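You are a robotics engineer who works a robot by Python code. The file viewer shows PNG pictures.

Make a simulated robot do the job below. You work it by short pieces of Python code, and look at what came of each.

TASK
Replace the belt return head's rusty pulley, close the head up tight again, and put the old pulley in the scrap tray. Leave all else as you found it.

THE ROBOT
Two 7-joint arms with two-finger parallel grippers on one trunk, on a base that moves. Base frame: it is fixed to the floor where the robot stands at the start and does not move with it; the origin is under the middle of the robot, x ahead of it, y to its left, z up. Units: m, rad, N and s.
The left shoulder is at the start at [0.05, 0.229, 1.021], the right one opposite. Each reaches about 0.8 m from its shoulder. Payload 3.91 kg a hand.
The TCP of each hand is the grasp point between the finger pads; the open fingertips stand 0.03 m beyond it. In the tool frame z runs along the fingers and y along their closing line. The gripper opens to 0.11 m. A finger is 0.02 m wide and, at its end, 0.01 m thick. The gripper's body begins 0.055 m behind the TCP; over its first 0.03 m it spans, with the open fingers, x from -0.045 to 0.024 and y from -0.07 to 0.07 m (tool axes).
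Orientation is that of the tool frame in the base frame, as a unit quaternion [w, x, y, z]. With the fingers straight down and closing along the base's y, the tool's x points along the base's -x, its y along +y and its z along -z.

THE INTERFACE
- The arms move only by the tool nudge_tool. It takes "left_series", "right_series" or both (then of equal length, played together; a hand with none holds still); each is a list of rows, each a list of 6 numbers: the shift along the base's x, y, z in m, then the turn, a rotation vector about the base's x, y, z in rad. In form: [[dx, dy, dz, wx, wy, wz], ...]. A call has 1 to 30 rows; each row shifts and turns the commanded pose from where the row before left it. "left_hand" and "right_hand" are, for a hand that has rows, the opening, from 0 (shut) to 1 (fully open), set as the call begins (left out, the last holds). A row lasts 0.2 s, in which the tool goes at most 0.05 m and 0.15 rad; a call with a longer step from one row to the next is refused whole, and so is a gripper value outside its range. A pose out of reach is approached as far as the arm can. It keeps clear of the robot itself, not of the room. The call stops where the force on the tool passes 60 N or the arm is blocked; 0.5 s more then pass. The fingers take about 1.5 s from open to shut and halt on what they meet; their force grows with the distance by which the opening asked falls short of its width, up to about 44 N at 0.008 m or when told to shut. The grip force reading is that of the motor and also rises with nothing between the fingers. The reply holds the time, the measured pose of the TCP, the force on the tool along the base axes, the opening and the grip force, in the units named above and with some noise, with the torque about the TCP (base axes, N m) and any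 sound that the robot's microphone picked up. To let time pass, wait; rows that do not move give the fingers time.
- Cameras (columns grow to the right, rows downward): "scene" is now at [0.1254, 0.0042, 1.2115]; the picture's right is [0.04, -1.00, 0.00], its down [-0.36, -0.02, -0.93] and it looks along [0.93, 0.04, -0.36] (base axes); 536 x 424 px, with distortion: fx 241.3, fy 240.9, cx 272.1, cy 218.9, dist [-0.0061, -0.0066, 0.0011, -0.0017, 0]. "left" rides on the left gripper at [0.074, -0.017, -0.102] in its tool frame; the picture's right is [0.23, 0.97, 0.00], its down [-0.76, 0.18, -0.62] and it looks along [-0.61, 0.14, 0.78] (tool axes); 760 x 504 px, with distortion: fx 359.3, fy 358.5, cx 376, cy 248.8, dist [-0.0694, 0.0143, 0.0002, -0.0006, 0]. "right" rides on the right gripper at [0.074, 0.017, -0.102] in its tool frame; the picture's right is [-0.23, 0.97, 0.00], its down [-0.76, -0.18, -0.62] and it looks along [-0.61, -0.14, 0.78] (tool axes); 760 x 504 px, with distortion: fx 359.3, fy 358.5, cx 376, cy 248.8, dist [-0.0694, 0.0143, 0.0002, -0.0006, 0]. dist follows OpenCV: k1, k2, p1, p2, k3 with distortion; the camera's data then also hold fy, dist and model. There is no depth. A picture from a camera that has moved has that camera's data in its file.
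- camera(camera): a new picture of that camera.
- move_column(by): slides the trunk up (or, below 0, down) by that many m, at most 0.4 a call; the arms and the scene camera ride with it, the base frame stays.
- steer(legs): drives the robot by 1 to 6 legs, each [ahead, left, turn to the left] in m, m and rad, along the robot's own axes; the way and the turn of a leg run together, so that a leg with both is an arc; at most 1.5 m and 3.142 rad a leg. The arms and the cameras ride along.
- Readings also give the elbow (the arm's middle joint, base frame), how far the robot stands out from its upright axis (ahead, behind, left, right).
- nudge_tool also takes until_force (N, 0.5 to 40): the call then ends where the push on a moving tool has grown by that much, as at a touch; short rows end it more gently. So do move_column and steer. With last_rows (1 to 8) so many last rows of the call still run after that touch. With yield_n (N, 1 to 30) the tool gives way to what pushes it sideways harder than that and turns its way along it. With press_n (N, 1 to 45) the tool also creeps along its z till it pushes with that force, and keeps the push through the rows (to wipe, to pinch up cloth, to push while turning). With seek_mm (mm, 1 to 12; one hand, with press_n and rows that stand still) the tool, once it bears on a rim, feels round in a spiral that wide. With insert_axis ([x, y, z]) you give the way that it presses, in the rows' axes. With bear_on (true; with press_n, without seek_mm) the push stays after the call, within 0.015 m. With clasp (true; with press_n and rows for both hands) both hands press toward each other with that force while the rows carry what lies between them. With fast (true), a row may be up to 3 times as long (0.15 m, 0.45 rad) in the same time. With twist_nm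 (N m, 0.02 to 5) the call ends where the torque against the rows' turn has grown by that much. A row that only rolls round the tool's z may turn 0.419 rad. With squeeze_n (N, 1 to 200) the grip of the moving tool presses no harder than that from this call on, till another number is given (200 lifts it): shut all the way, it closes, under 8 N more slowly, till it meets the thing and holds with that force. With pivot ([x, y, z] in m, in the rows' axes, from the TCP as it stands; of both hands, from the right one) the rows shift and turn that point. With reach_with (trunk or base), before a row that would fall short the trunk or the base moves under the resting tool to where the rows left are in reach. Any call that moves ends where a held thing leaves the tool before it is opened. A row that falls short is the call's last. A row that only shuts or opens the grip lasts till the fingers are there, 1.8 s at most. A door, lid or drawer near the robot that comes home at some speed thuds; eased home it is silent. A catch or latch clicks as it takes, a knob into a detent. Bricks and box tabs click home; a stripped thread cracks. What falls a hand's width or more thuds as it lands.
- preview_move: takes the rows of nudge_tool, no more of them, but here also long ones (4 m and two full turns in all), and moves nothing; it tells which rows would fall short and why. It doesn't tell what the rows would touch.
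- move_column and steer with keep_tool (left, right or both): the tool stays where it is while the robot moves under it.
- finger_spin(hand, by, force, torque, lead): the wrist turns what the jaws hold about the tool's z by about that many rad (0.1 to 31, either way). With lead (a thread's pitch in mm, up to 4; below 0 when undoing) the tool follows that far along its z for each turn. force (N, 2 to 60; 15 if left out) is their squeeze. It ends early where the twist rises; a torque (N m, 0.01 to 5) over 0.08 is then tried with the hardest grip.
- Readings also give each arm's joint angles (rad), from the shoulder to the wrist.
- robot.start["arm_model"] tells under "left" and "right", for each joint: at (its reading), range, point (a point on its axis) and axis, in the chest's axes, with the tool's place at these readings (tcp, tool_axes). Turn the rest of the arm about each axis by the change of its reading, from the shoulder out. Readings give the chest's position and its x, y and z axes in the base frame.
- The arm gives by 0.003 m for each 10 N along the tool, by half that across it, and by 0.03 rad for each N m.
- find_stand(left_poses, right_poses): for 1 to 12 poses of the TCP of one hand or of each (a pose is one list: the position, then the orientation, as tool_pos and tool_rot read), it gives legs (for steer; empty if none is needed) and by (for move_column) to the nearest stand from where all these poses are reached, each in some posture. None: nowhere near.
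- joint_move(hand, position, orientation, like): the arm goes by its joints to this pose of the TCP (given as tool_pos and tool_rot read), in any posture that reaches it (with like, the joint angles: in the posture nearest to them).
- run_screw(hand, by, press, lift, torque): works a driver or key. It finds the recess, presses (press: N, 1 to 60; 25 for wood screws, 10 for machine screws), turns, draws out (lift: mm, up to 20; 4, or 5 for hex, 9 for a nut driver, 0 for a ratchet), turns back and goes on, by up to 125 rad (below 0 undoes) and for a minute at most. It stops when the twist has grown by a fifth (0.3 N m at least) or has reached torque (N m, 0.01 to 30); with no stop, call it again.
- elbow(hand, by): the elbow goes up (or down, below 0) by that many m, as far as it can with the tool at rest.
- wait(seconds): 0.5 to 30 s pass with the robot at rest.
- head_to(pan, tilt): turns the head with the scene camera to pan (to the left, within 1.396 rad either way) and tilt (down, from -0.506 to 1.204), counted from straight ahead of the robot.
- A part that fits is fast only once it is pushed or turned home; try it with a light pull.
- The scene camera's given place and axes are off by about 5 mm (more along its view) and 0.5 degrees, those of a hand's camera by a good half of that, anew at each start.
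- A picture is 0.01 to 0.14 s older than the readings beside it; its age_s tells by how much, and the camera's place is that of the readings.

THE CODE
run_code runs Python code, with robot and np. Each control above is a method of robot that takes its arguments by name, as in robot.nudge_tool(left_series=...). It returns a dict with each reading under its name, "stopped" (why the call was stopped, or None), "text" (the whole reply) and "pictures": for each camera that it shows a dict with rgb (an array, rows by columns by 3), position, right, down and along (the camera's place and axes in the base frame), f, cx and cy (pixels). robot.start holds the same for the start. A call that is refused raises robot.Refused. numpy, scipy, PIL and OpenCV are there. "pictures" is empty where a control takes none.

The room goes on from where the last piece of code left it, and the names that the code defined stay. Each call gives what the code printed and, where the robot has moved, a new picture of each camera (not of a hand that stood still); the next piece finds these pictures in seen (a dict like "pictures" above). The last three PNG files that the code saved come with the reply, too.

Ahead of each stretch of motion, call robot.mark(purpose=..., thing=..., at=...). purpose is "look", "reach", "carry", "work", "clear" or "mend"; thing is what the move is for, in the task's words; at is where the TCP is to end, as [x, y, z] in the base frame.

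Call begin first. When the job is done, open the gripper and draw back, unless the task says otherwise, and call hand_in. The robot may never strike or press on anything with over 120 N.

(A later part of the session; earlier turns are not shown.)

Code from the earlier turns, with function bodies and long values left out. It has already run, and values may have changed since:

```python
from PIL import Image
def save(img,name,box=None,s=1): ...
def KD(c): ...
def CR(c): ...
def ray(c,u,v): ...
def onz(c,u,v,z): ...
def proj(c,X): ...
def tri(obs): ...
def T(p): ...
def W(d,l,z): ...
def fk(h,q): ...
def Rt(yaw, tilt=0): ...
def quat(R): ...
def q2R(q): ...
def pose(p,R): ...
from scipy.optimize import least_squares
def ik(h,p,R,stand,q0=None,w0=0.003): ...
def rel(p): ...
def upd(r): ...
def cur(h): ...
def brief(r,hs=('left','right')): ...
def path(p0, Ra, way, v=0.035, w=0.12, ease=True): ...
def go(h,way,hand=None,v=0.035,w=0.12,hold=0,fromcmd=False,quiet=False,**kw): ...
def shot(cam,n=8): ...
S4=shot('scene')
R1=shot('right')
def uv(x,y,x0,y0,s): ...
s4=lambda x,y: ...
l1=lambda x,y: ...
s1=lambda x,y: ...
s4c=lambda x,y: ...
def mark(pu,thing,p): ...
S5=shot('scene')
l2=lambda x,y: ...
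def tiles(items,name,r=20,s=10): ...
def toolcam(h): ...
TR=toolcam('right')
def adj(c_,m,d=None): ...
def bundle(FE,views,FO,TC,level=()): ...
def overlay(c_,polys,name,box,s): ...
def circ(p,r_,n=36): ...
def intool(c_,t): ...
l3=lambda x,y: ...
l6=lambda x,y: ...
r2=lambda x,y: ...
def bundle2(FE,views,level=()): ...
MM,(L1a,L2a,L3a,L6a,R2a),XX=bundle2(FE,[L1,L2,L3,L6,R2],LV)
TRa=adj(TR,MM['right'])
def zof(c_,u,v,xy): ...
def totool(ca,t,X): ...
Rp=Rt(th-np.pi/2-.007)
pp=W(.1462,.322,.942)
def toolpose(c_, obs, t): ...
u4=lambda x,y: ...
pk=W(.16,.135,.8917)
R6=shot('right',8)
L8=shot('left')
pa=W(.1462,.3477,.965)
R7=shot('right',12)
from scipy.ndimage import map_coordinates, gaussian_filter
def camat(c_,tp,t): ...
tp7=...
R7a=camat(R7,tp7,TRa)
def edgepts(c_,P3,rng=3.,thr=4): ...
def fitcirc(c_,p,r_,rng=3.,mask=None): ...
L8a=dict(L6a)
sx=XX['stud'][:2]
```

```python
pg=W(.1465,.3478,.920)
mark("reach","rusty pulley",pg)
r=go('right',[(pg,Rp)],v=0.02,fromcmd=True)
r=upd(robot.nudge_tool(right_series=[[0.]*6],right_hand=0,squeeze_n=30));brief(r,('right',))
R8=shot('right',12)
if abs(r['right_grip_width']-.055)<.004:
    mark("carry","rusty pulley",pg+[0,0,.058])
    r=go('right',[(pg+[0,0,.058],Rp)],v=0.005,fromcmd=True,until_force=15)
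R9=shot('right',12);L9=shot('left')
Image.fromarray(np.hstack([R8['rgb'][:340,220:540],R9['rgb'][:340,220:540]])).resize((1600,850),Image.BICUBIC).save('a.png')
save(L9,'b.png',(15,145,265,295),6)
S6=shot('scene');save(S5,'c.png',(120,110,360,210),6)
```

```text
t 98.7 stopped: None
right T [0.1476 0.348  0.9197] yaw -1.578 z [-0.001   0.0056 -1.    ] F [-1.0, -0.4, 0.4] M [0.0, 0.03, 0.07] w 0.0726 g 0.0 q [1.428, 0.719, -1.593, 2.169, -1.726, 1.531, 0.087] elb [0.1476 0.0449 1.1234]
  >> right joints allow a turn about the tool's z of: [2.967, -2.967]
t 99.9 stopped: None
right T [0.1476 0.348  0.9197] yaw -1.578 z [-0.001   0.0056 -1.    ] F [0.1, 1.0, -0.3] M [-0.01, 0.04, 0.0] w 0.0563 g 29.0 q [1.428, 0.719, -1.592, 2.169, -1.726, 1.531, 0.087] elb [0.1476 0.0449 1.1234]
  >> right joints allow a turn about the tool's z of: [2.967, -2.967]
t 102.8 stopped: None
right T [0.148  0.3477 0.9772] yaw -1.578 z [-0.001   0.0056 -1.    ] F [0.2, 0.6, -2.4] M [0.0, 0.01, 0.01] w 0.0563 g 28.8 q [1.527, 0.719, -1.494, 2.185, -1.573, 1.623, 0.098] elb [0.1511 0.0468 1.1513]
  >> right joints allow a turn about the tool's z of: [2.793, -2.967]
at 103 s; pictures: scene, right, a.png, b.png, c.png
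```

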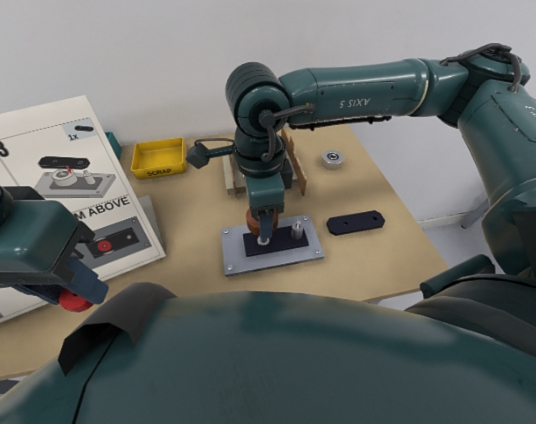

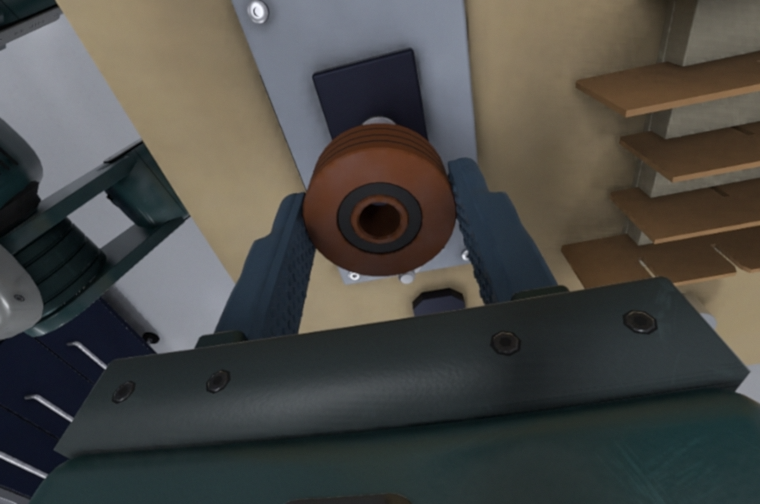

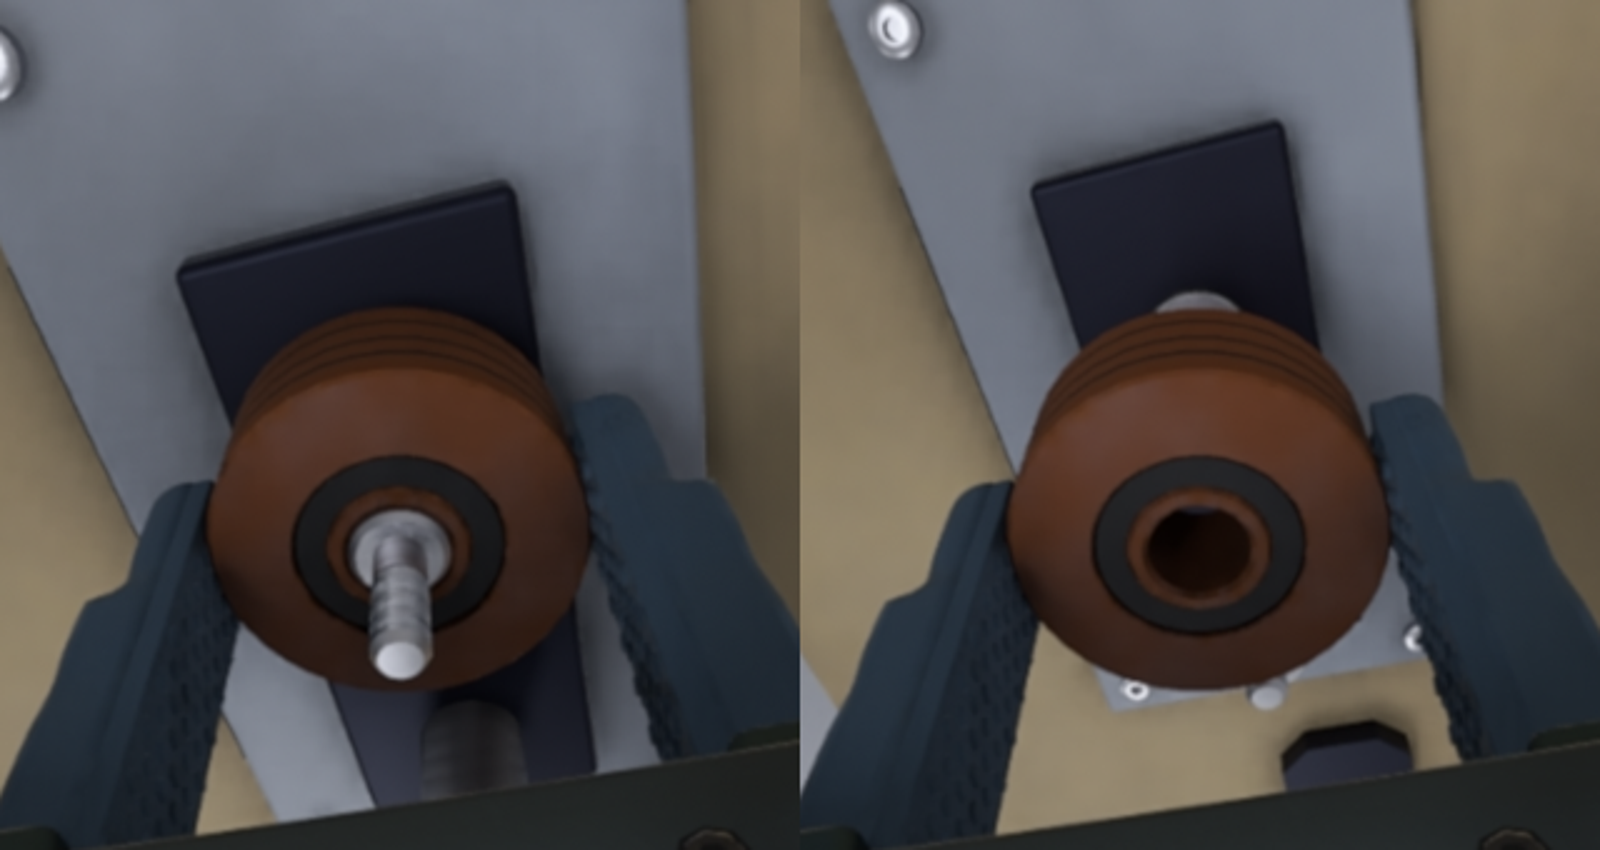

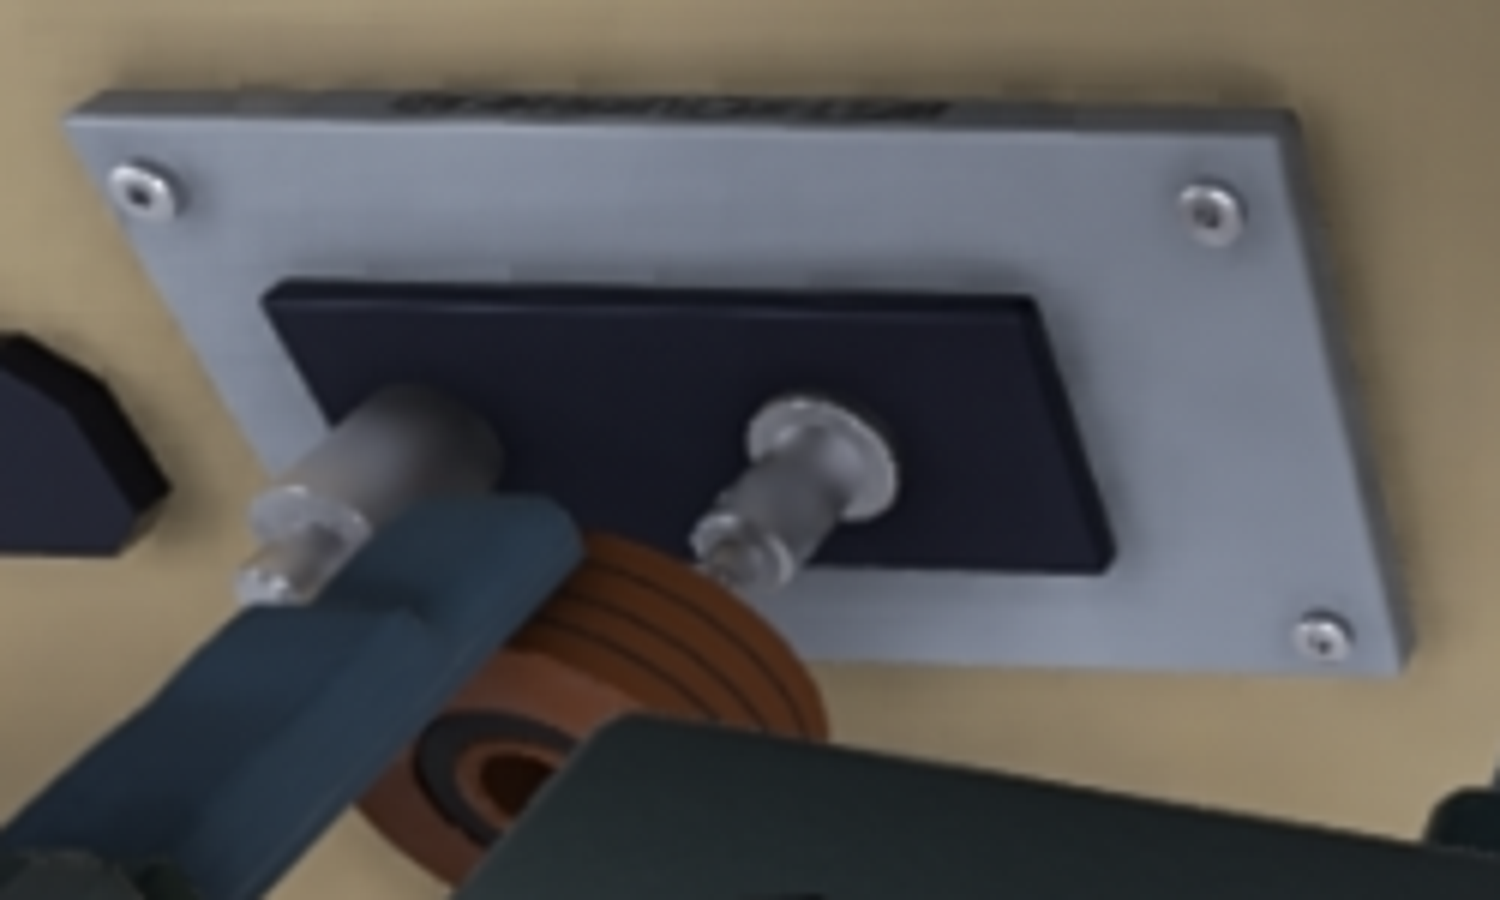

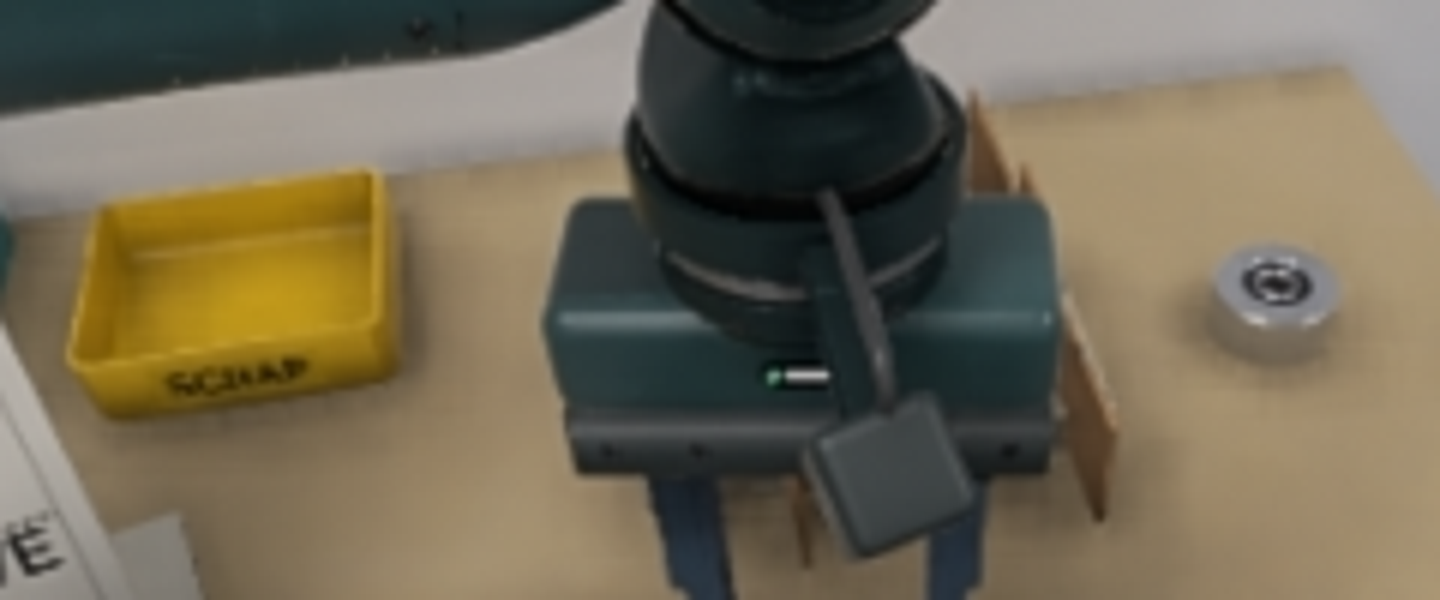

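```python
R1a=adj(R1,MM['right']);R9a=adj(R9,MM['right'])
# scene camera correction from known points
obs=[(XX['nut'],s4(472,304)[1:]),(XX['pin'],s4(794,295)[1:]),(XX['scrFL'],s4(181,697)[1:]),(XX['scrFR'],s4(969,548)[1:]),(XX['cFL'],s4(136,768)[1:]),(XX['cFR'],s4(1031,598)[1:]),(XX['p5'],s4(808,226)[1:]),(XX['cBR'],s4(891,226)[1:]),(XX['p2'],s4(288,350)[1:])]
X=np.array([o[0] for o in obs]);U=np.array([o[1] for o in obs])
s=least_squares(lambda m:np.r_[((proj(adj(S4,m),X)-U)/.4).ravel(),m[:3]/.005,m[3:]/.009],np.zeros(6),x_scale=1e-3);mS=s.x;print(mS,s.cost);S4a=adj(S4,mS)
s5=lambda x,y:(S4a,*uv(x,y,120,110,6))
for n,o in dict(cardNearTop=[s5(1118,434),(R1a,640,23),(R9a,588,285)],cardNearBot=[s5(1101,521),(R1a,598,17),(R9a,562,246)],tabFar=[s5(973,88),(R1a,664,263)],tabNear=[s5(1024,162),(R1a,674,174)],
   trFL=[s5(66,363),(L1a,725,219)],trFR=[s5(388,322),(L1a,589,262)],trBR=[s5(381,166),(L1a,627,330)],trBL=[s5(96,205),(L1a,740,282)]).items():
    X_,e=tri(o);print(n,T(X_),e)
for x,y in [(66,363),(388,322),(381,166),(96,205)]: print(T(onz(*s5(x,y),.896)))
for x,y in [(106,420),(398,378)]: print(T(onz(*s5(x,y),.861)))
print('new',T(onz(*s5(1277,284),.883)),T(onz(R2a,689,298,.883)))
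def fit_tool(c_,t,r0=.0161,z0=.0115):
    ct=intool(c_,t);out=[]
    for rr in (r0,.0283):
        p,r_,e,n=fitcirc(ct,[0,0,z0],rr,rng=5);out.append((p,r_));print('in tool',p,round(r_,5),round(e,3),n)
    return out
o8=fit_tool(R8,TRa);o9=fit_tool(R9,TRa)
save(R1,'a.png',(460,0,760,280),4)
```

```text
[0.0046 0.0021 0.0013 0.0025 0.0054 0.0051] 4.70739175664277
cardNearTop [0.2593 0.2296 0.9146] [0.0038, 0.0029, 0.0038]
cardNearBot [0.2597 0.2279 0.8669] [0.0005, 0.0009, 0.0009]
tabFar [0.4932 0.227  0.9217] [0.0003, 0.0003]
tabNear [0.3742 0.2312 0.9502] [0.0087, 0.0087]
trFL [0.439  0.6482 0.8743] [0.0001, 0.0001]
trFR [0.3882 0.504  0.9002] [0.0103, 0.0103]
trBR [0.5386 0.5101 0.8888] [0.0003, 0.0003]
trBL [0.5448 0.6459 0.8835] [0.0013, 0.0013]
[0.4107 0.6349 0.896 ]
[0.4092 0.5035 0.896 ]
[0.5268 0.5078 0.896 ]
[0.5231 0.6368 0.896 ]
[0.4133 0.6339 0.861 ]
[0.4143 0.509  0.861 ]
new [0.37   0.1131 0.883 ] [0.3789 0.1185 0.883 ]
in tool [0.0008 0.0001 0.0115] 0.01607 0.07 86
in tool [0.0009 0.0002 0.0115] 0.02836 0.077 84
in tool [0.0008 0.0001 0.0115] 0.01605 0.06 90
in tool [0.0011 0.0002 0.0115] 0.02827 0.042 81
at 103 s; pictures: a.png
```

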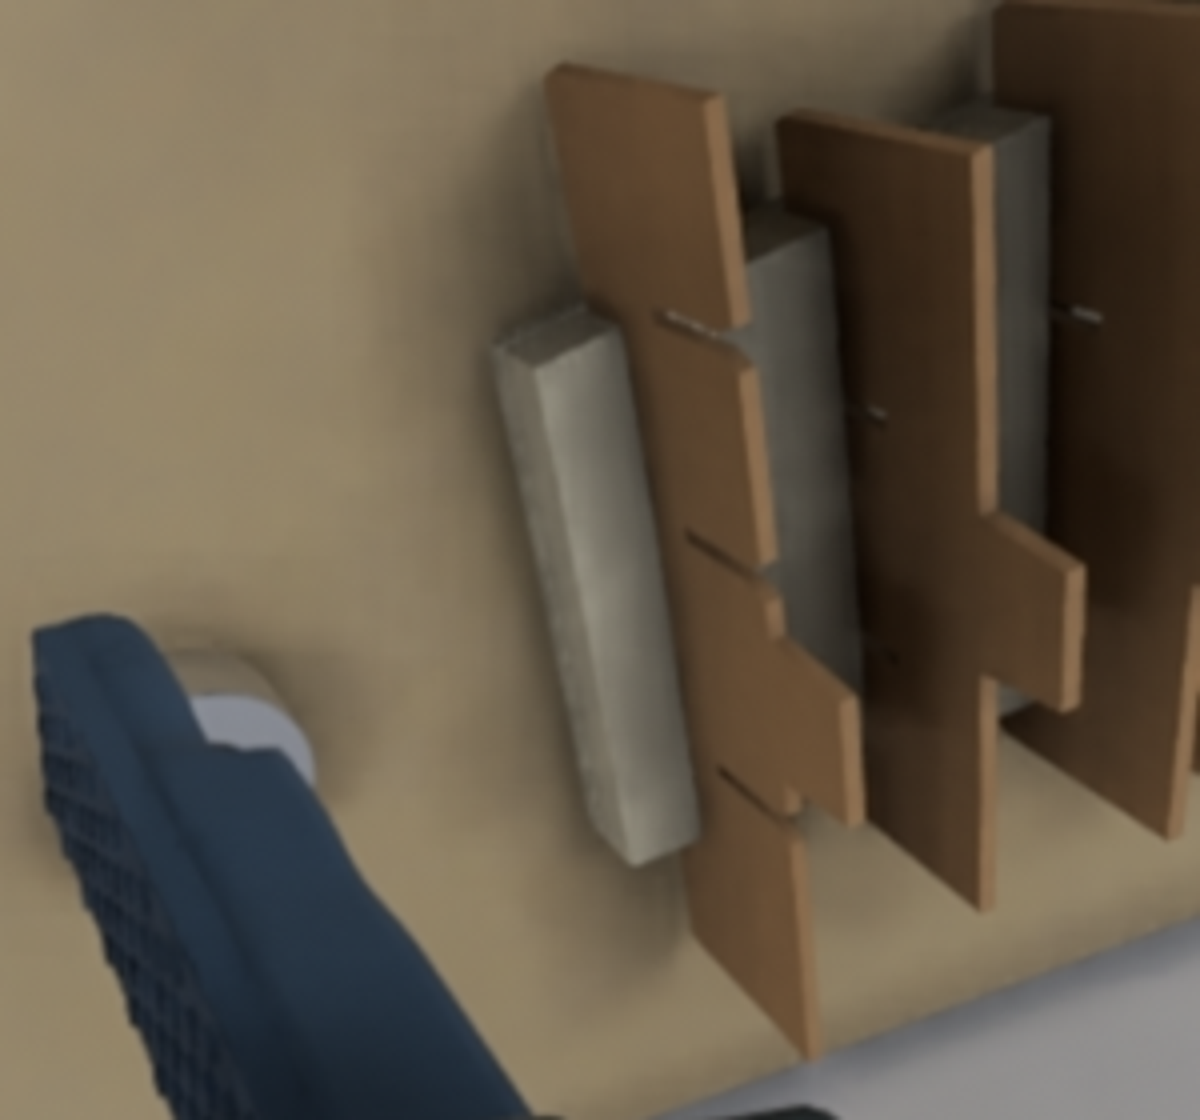

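```python
po=W(.258,.115,.8945)
mark("carry","rusty pulley",po)
r=go('right',[(W(.17,.24,.978),Rp),(W(.235,.14,.955),Rp),(po+[0,0,.03],Rp),(po+[0,0,.007],Rp)],v=0.032,fromcmd=True)
r=go('right',[(po+[0,0,-.003],Rp)],v=0.002,fromcmd=True,until_force=3)
old_park=cur('right');R10=shot('right',6);fit_tool(R10,TRa)
if r['stopped']:
    mark("clear","rusty pulley",po+[0,0,.04])
    r=upd(robot.nudge_tool(right_series=[[0.]*6],right_hand=0.66))
    pa=W(.372,.116,.94)
    mark("reach","new pulley",pa)
    r=go('right',[(po+[0,0,.04],Rp),(W(.285,.115,.95),Rp),(W(.355,.116,.95),Rp),(pa,Rp)],v=0.028)
    R11=shot('right',12);save(R11,'a.png',(230,0,530,330),3)
```

```text
t 105.6 stopped: None
right T [0.2578 0.1148 0.9005] yaw -1.578 z [-0.001   0.0056 -1.    ] F [0.3, -0.5, -2.1] M [0.02, -0.01, -0.01] w 0.0563 g 29.2 q [1.375, 1.285, -1.564, 1.862, -1.672, 1.41, -0.782] elb [ 0.0382 -0.0807  1.1391]
  >> right joints allow a turn about the tool's z of: [3.665, -2.094]
t 107.2 stopped: stopped in row 6 (right hand): the force on the tool changed by as much as was asked; the commanded pose now lies on the row's line, as far along as the tool got
right T [0.2574 0.1148 0.8971] yaw -1.578 z [-0.001   0.0056 -1.    ] F [-0.8, -0.1, -2.0] M [0.0, -0.03, 0.01] w 0.0563 g 28.9 q [1.368, 1.283, -1.566, 1.862, -1.677, 1.403, -0.778] elb [ 0.0376 -0.0799  1.1394]
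  >> right joints allow a turn about the tool's z of: [3.665, -2.094]
  >> stopped in row 6 (right hand): the force on the tool changed by as much as was asked; the commanded pose now lies on the row's line, as far along as the tool got
in tool [0.0007 0.     0.0115] 0.0161 0.086 90
in tool [0.001  0.0001 0.0115] 0.02832 0.052 80
t 109.6 stopped: None
right T [0.3712 0.1186 0.9393] yaw -1.581 z [-0.0018 -0.0061 -1.    ] F [-0.4, -0.1, 0.2] M [0.04, 0.02, 0.02] w 0.0724 g 0.0 q [1.447, 0.981, -1.478, 1.333, -1.637, 1.548, -1.018] elb [ 0.1063 -0.0224  1.1388]
  >> right joints allow a turn about the tool's z of: [4.014, -1.92]
at 110 s; pictures: scene, right, a.png
```

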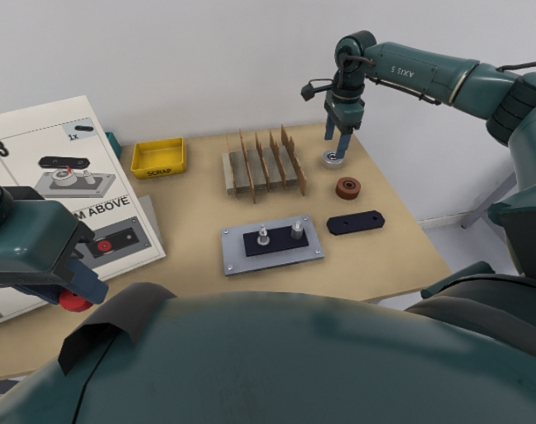

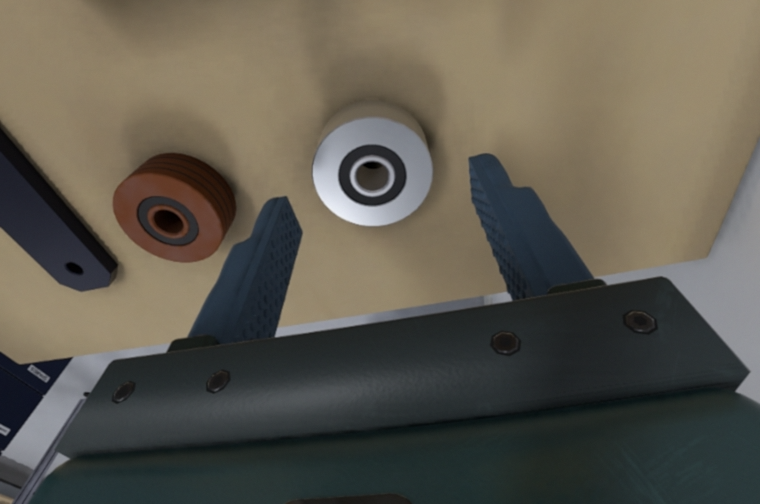

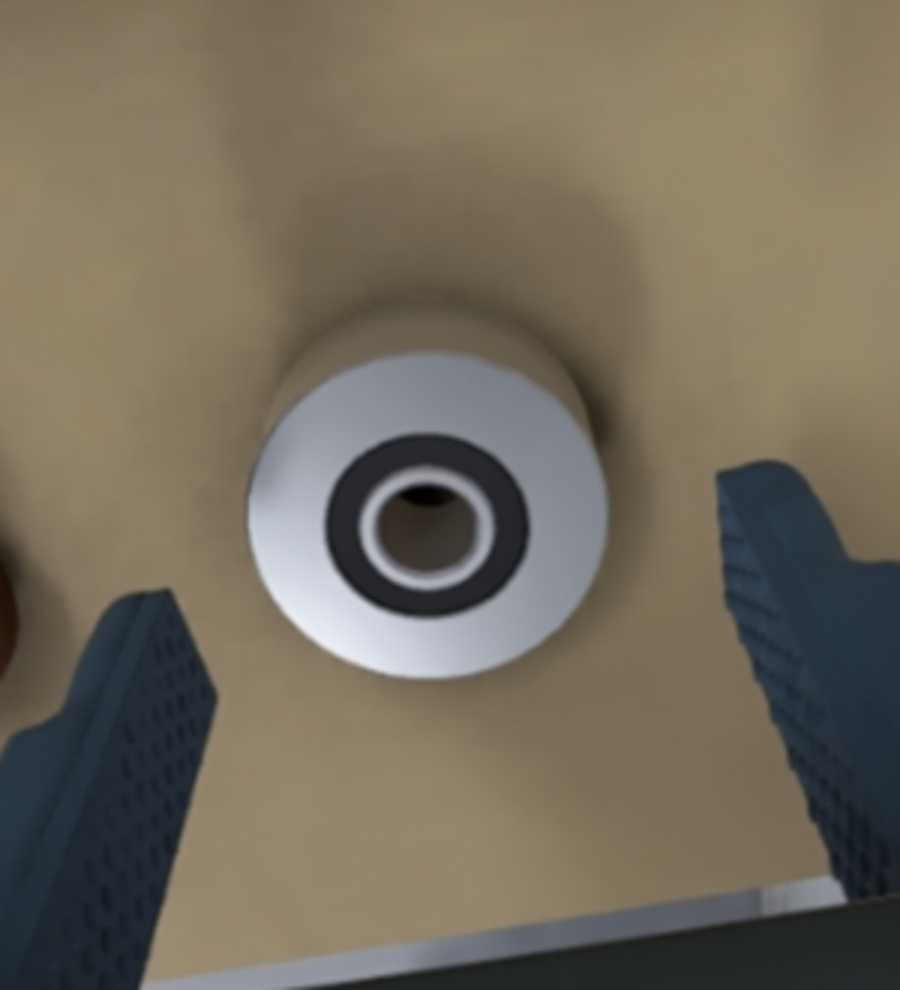

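```python
R11a=adj(R11,MM['right'])
for z in (.883,.885):
    for (u,v) in ((372,176),(167,222)):
        for r_ in (.0161,.0283):
            p,rr,e,n=fitcirc(R11a,onz(R11a,u,v,z),r_,rng=4);print(z,T(p),round(rr,5),round(e,3),n, totool(R11a,TRa,p))
print(T(R11['position']-R11['tR']@TR['position']))
```

```text
0.883 [0.3687 0.113  0.883 ] 0.01625 0.047 90 [-0.0032 -0.0042  0.056 ]
0.883 [0.3688 0.1128 0.883 ] 0.02845 0.099 89 [-0.0033 -0.0041  0.056 ]
0.883 [0.2565 0.1135 0.883 ] 0.01632 0.052 90 [-0.0035 -0.1164  0.0562]
0.883 [0.2569 0.1137 0.883 ] 0.02862 0.095 88 [-0.0034 -0.1161  0.0562]
0.885 [0.369 0.114 0.885] 0.01604 0.047 90 [-0.0022 -0.004   0.054 ]
0.885 [0.3691 0.1138 0.885 ] 0.02809 0.102 89 [-0.0023 -0.0038  0.054 ]
0.885 [0.2582 0.1145 0.885 ] 0.01611 0.051 90 [-0.0025 -0.1147  0.0542]
0.885 [0.2586 0.1147 0.885 ] 0.02825 0.093 88 [-0.0024 -0.1143  0.0542]
[0.3727 0.1164 0.939 ]
at 110 s; pictures: none, as the robot has not moved
```

```python
pw=W(.3686,.1128,.8965)
mark("reach","new pulley",pw)
r=go('right',[(pw+[0,0,.024],Rp),(pw,Rp)],v=0.018,fromcmd=True)
r=upd(robot.nudge_tool(right_series=[[0.]*6],right_hand=0,squeeze_n=30));brief(r,('right',))
R12=shot('right',8);fit_tool(R12,TRa)
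if abs(r['right_grip_width']-.056)<.003:
    pa=pg+[0,0,.055]
    mark("carry","new pulley",pa)
    r=go('right',[(pw+[0,0,.04],Rp),(W(.33,.12,.97),Rp),(W(.20,.19,.987),Rp),(W(.15,.32,.985),Rp),(pg+[0,0,.063],Rp),(pa,Rp)],v=0.032,fromcmd=True)
    R13=shot('right',12);o13=fit_tool(R13,TRa);save(R13,'a.png',(230,0,530,330),4);L10=shot('left');save(L10,'b.png',(15,145,265,295),6)
```

```text
t 110.8 stopped: None
right T [0.3675 0.1122 0.8952] yaw -1.581 z [-0.0002 -0.0072 -1.    ] F [-0.3, 0.9, 0.5] M [0.01, -0.03, 0.03] w 0.0724 g 0.1 q [1.367, 0.986, -1.497, 1.33, -1.66, 1.456, -1.021] elb [ 0.1037 -0.023   1.1245]
  >> right joints allow a turn about the tool's z of: [4.014, -1.92]
t 112.2 stopped: None
right T [0.3676 0.1121 0.8951] yaw -1.581 z [ 0.0038 -0.0051 -1.    ] F [1.4, 1.1, 0.0] M [0.0, -0.07, -0.02] w 0.0566 g 26.5 q [1.367, 0.986, -1.497, 1.332, -1.662, 1.454, -1.019] elb [ 0.1011 -0.0206  1.1242]
  >> right joints allow a turn about the tool's z of: [4.014, -1.92]
in tool [ 0.0013 -0.0002  0.0115] 0.01621 0.051 90
in tool [ 0.0011 -0.0002  0.0115] 0.02823 0.06 73
t 115.4 stopped: None
right T [0.1469 0.3504 0.9745] yaw -1.581 z [ 0.0038 -0.0051 -1.    ] F [-0.2, 0.7, -1.4] M [-0.01, 0.01, 0.0] w 0.0566 g 26.3 q [1.51, 0.705, -1.489, 2.173, -1.585, 1.639, 0.101] elb [0.1551 0.051  1.1475]
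  >> right joints allow a turn about the tool's z of: [2.793, -2.967]
in tool [ 0.0014 -0.0001  0.0115] 0.01622 0.04 90
in tool [0.0016 0.     0.0115] 0.02858 0.053 73
at 115 s; pictures: scene, right, a.png, b.png
```

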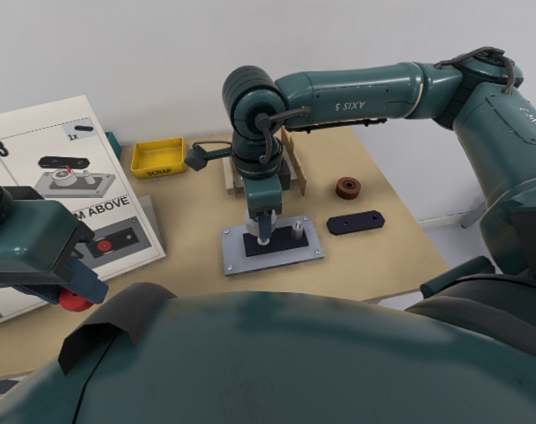

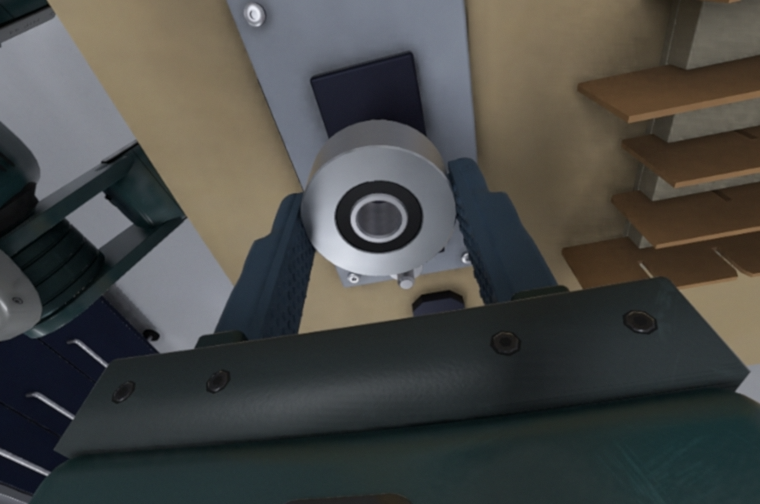

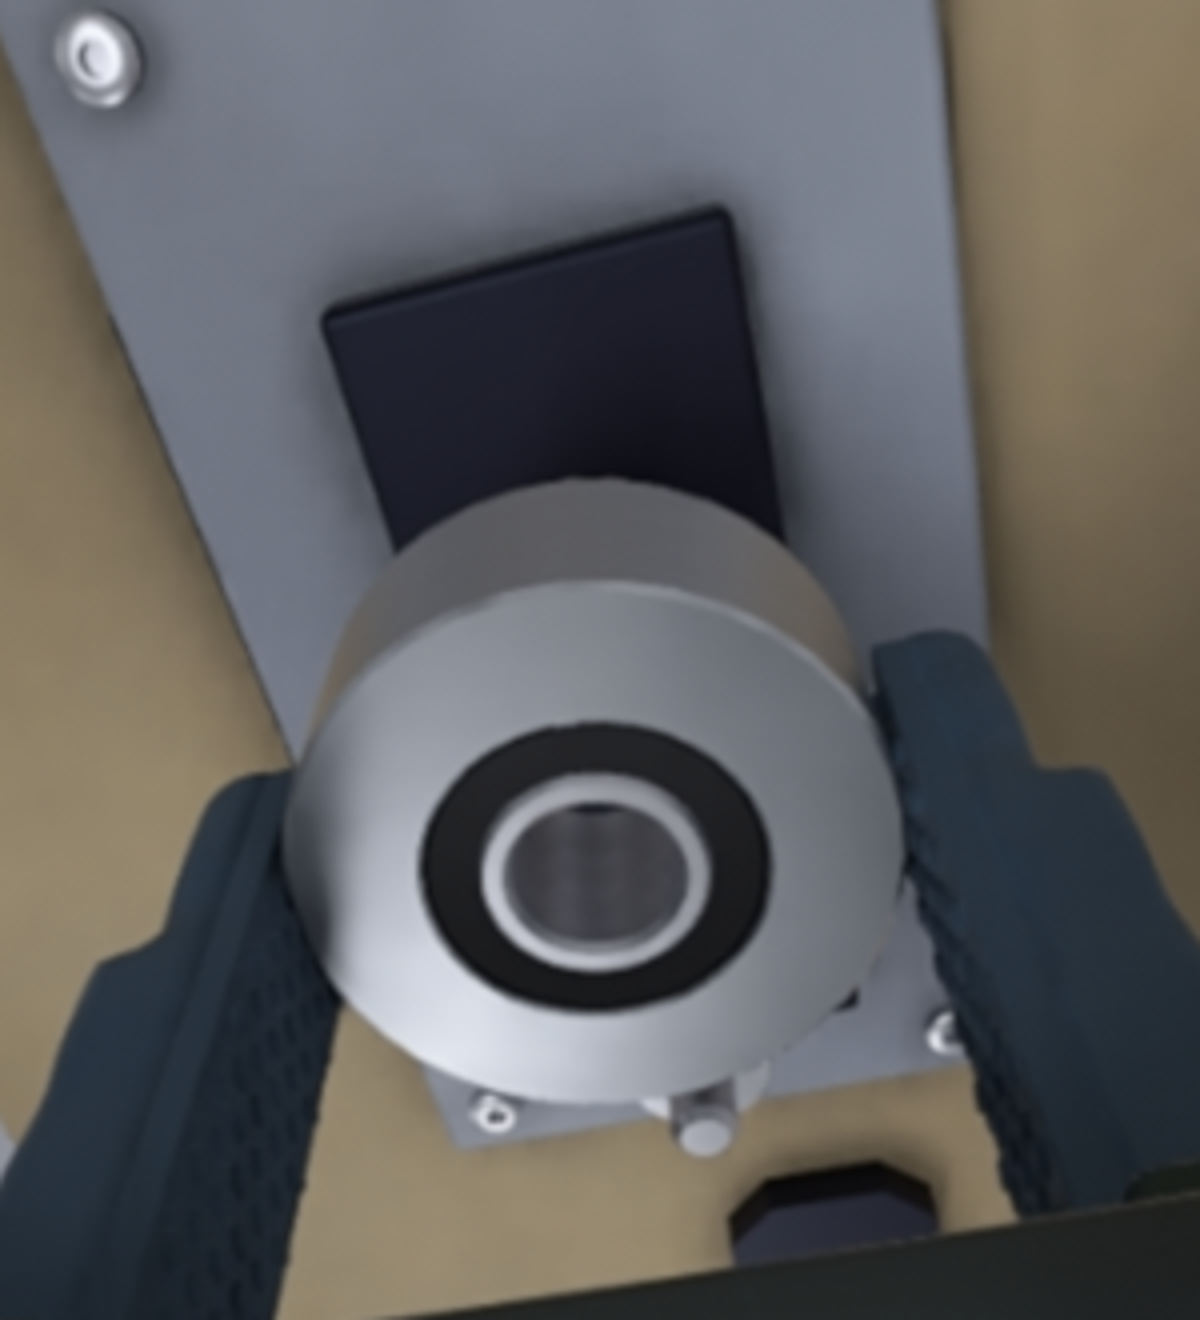

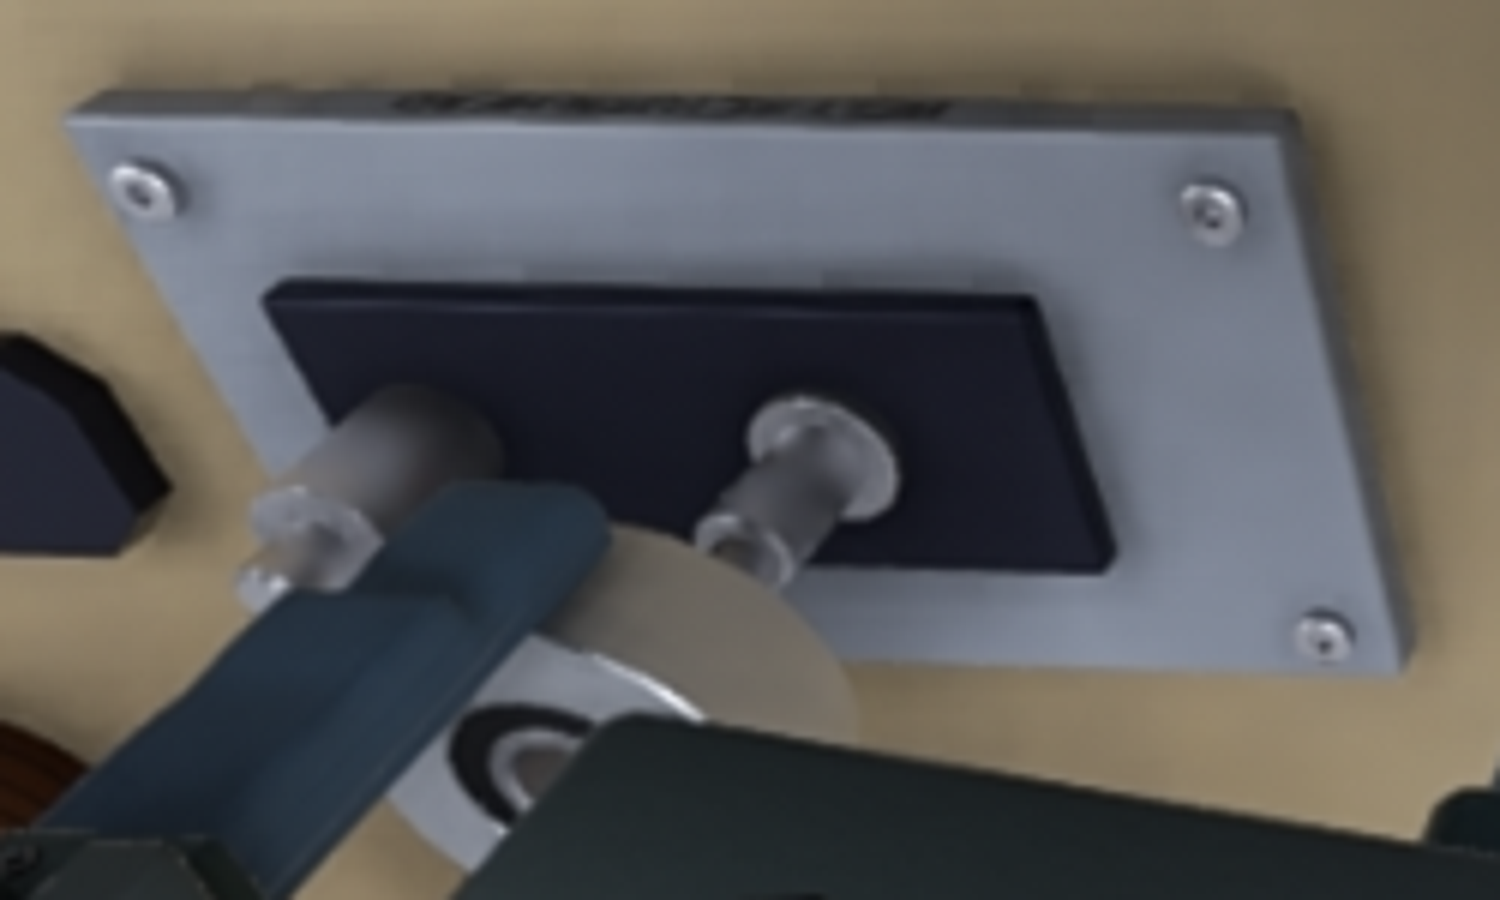

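```python
XX['bk1']=onz(R7a,*u4(326,335),.877);XX['bk2']=onz(R7a,*u4(753,222),.877)
tp13=toolpose(R13,[(XX[k],u4(*v)) for k,v in dict(pin=(706,1137),scrFL=(95,59),scrFR=(494,1116),cFR=(456,1150),bk1=(320,316),bk2=(732,211)).items()],TRa)
cen=tp13[0]+tp13[1]@np.array([.0014,-.0001,.0115]);print(T(cen))
print(T(R13['position']-R13['tR']@TR['position']))
L10a=dict(L6a);L10a['rgb']=L10['rgb']
overlay(L10a,[circ(cen,.0283),circ(cen,.0161),circ(cen-[0,0,.023],.0283)],'b.png',(15,145,265,295),6)
```

```text
tool [0.1469 0.3492 0.9737] yaw -1.5768 [ 0.0038 -0.0054 -1.    ] cost 3.8
[0.1468 0.3505 0.9622]
[0.1476 0.3481 0.9737]
at 115 s; pictures: b.png
```

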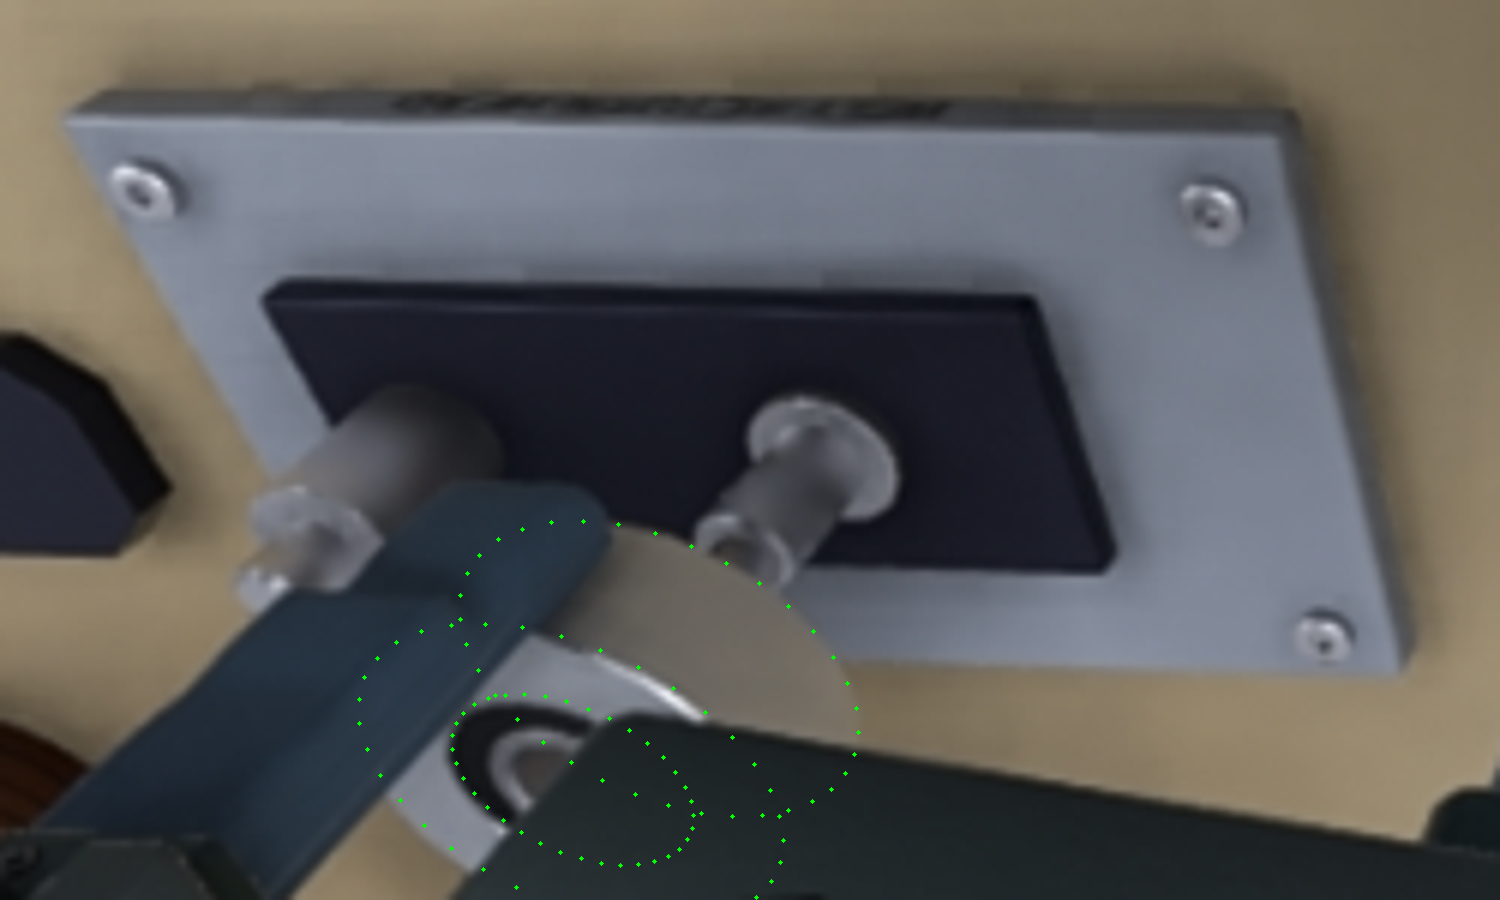

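```python
pi_=W(.1463,.3452,.920)
mark("carry","new pulley",pi_)
r=go('right',[(pi_+[0,0,.049],Rp),(pi_+[0,0,.029],Rp)],v=0.005,fromcmd=True,until_force=6)
R14=shot('right',12);o14=fit_tool(R14,TRa,z0=.0105);save(R14,'a.png',(200,0,530,330),4);L11=shot('left')
L11a=dict(L6a);L11a['rgb']=L11['rgb']
zc=cur('right')[0][2]-.0105
for z in (zc-.001,zc,zc+.001):
    p,rr,e,n=fitcirc(L11a,np.r_[XX['stud'][:2],z],.0161);print(T(p),rr,e,n)
save(L11,'b.png',(15,145,265,295),6)
```

```text
t 117.2 stopped: None
right T [0.1475 0.3468 0.9484] yaw -1.581 z [ 0.001  -0.0056 -1.    ] F [-0.7, -0.1, -2.2] M [0.01, -0.02, -0.01] w 0.0566 g 26.3 q [1.47, 0.719, -1.543, 2.178, -1.653, 1.588, 0.093] elb [0.1502 0.0473 1.1356]
  >> right joints allow a turn about the tool's z of: [2.967, -2.967]
in tool [0.0021 0.     0.0105] 0.01602 0.044 90
in tool [0.0018 0.0001 0.0105] 0.02792 0.082 61
[0.1473 0.3467 0.9369] 0.01585169275101066 0.11065277408000423 71
[0.1464 0.3477 0.9379] 0.01578092858612657 0.1131040016329292 71
[0.1456 0.3486 0.9389] 0.015725065299487043 0.10368628965650405 71
at 117 s; pictures: scene, right, a.png, b.png
```

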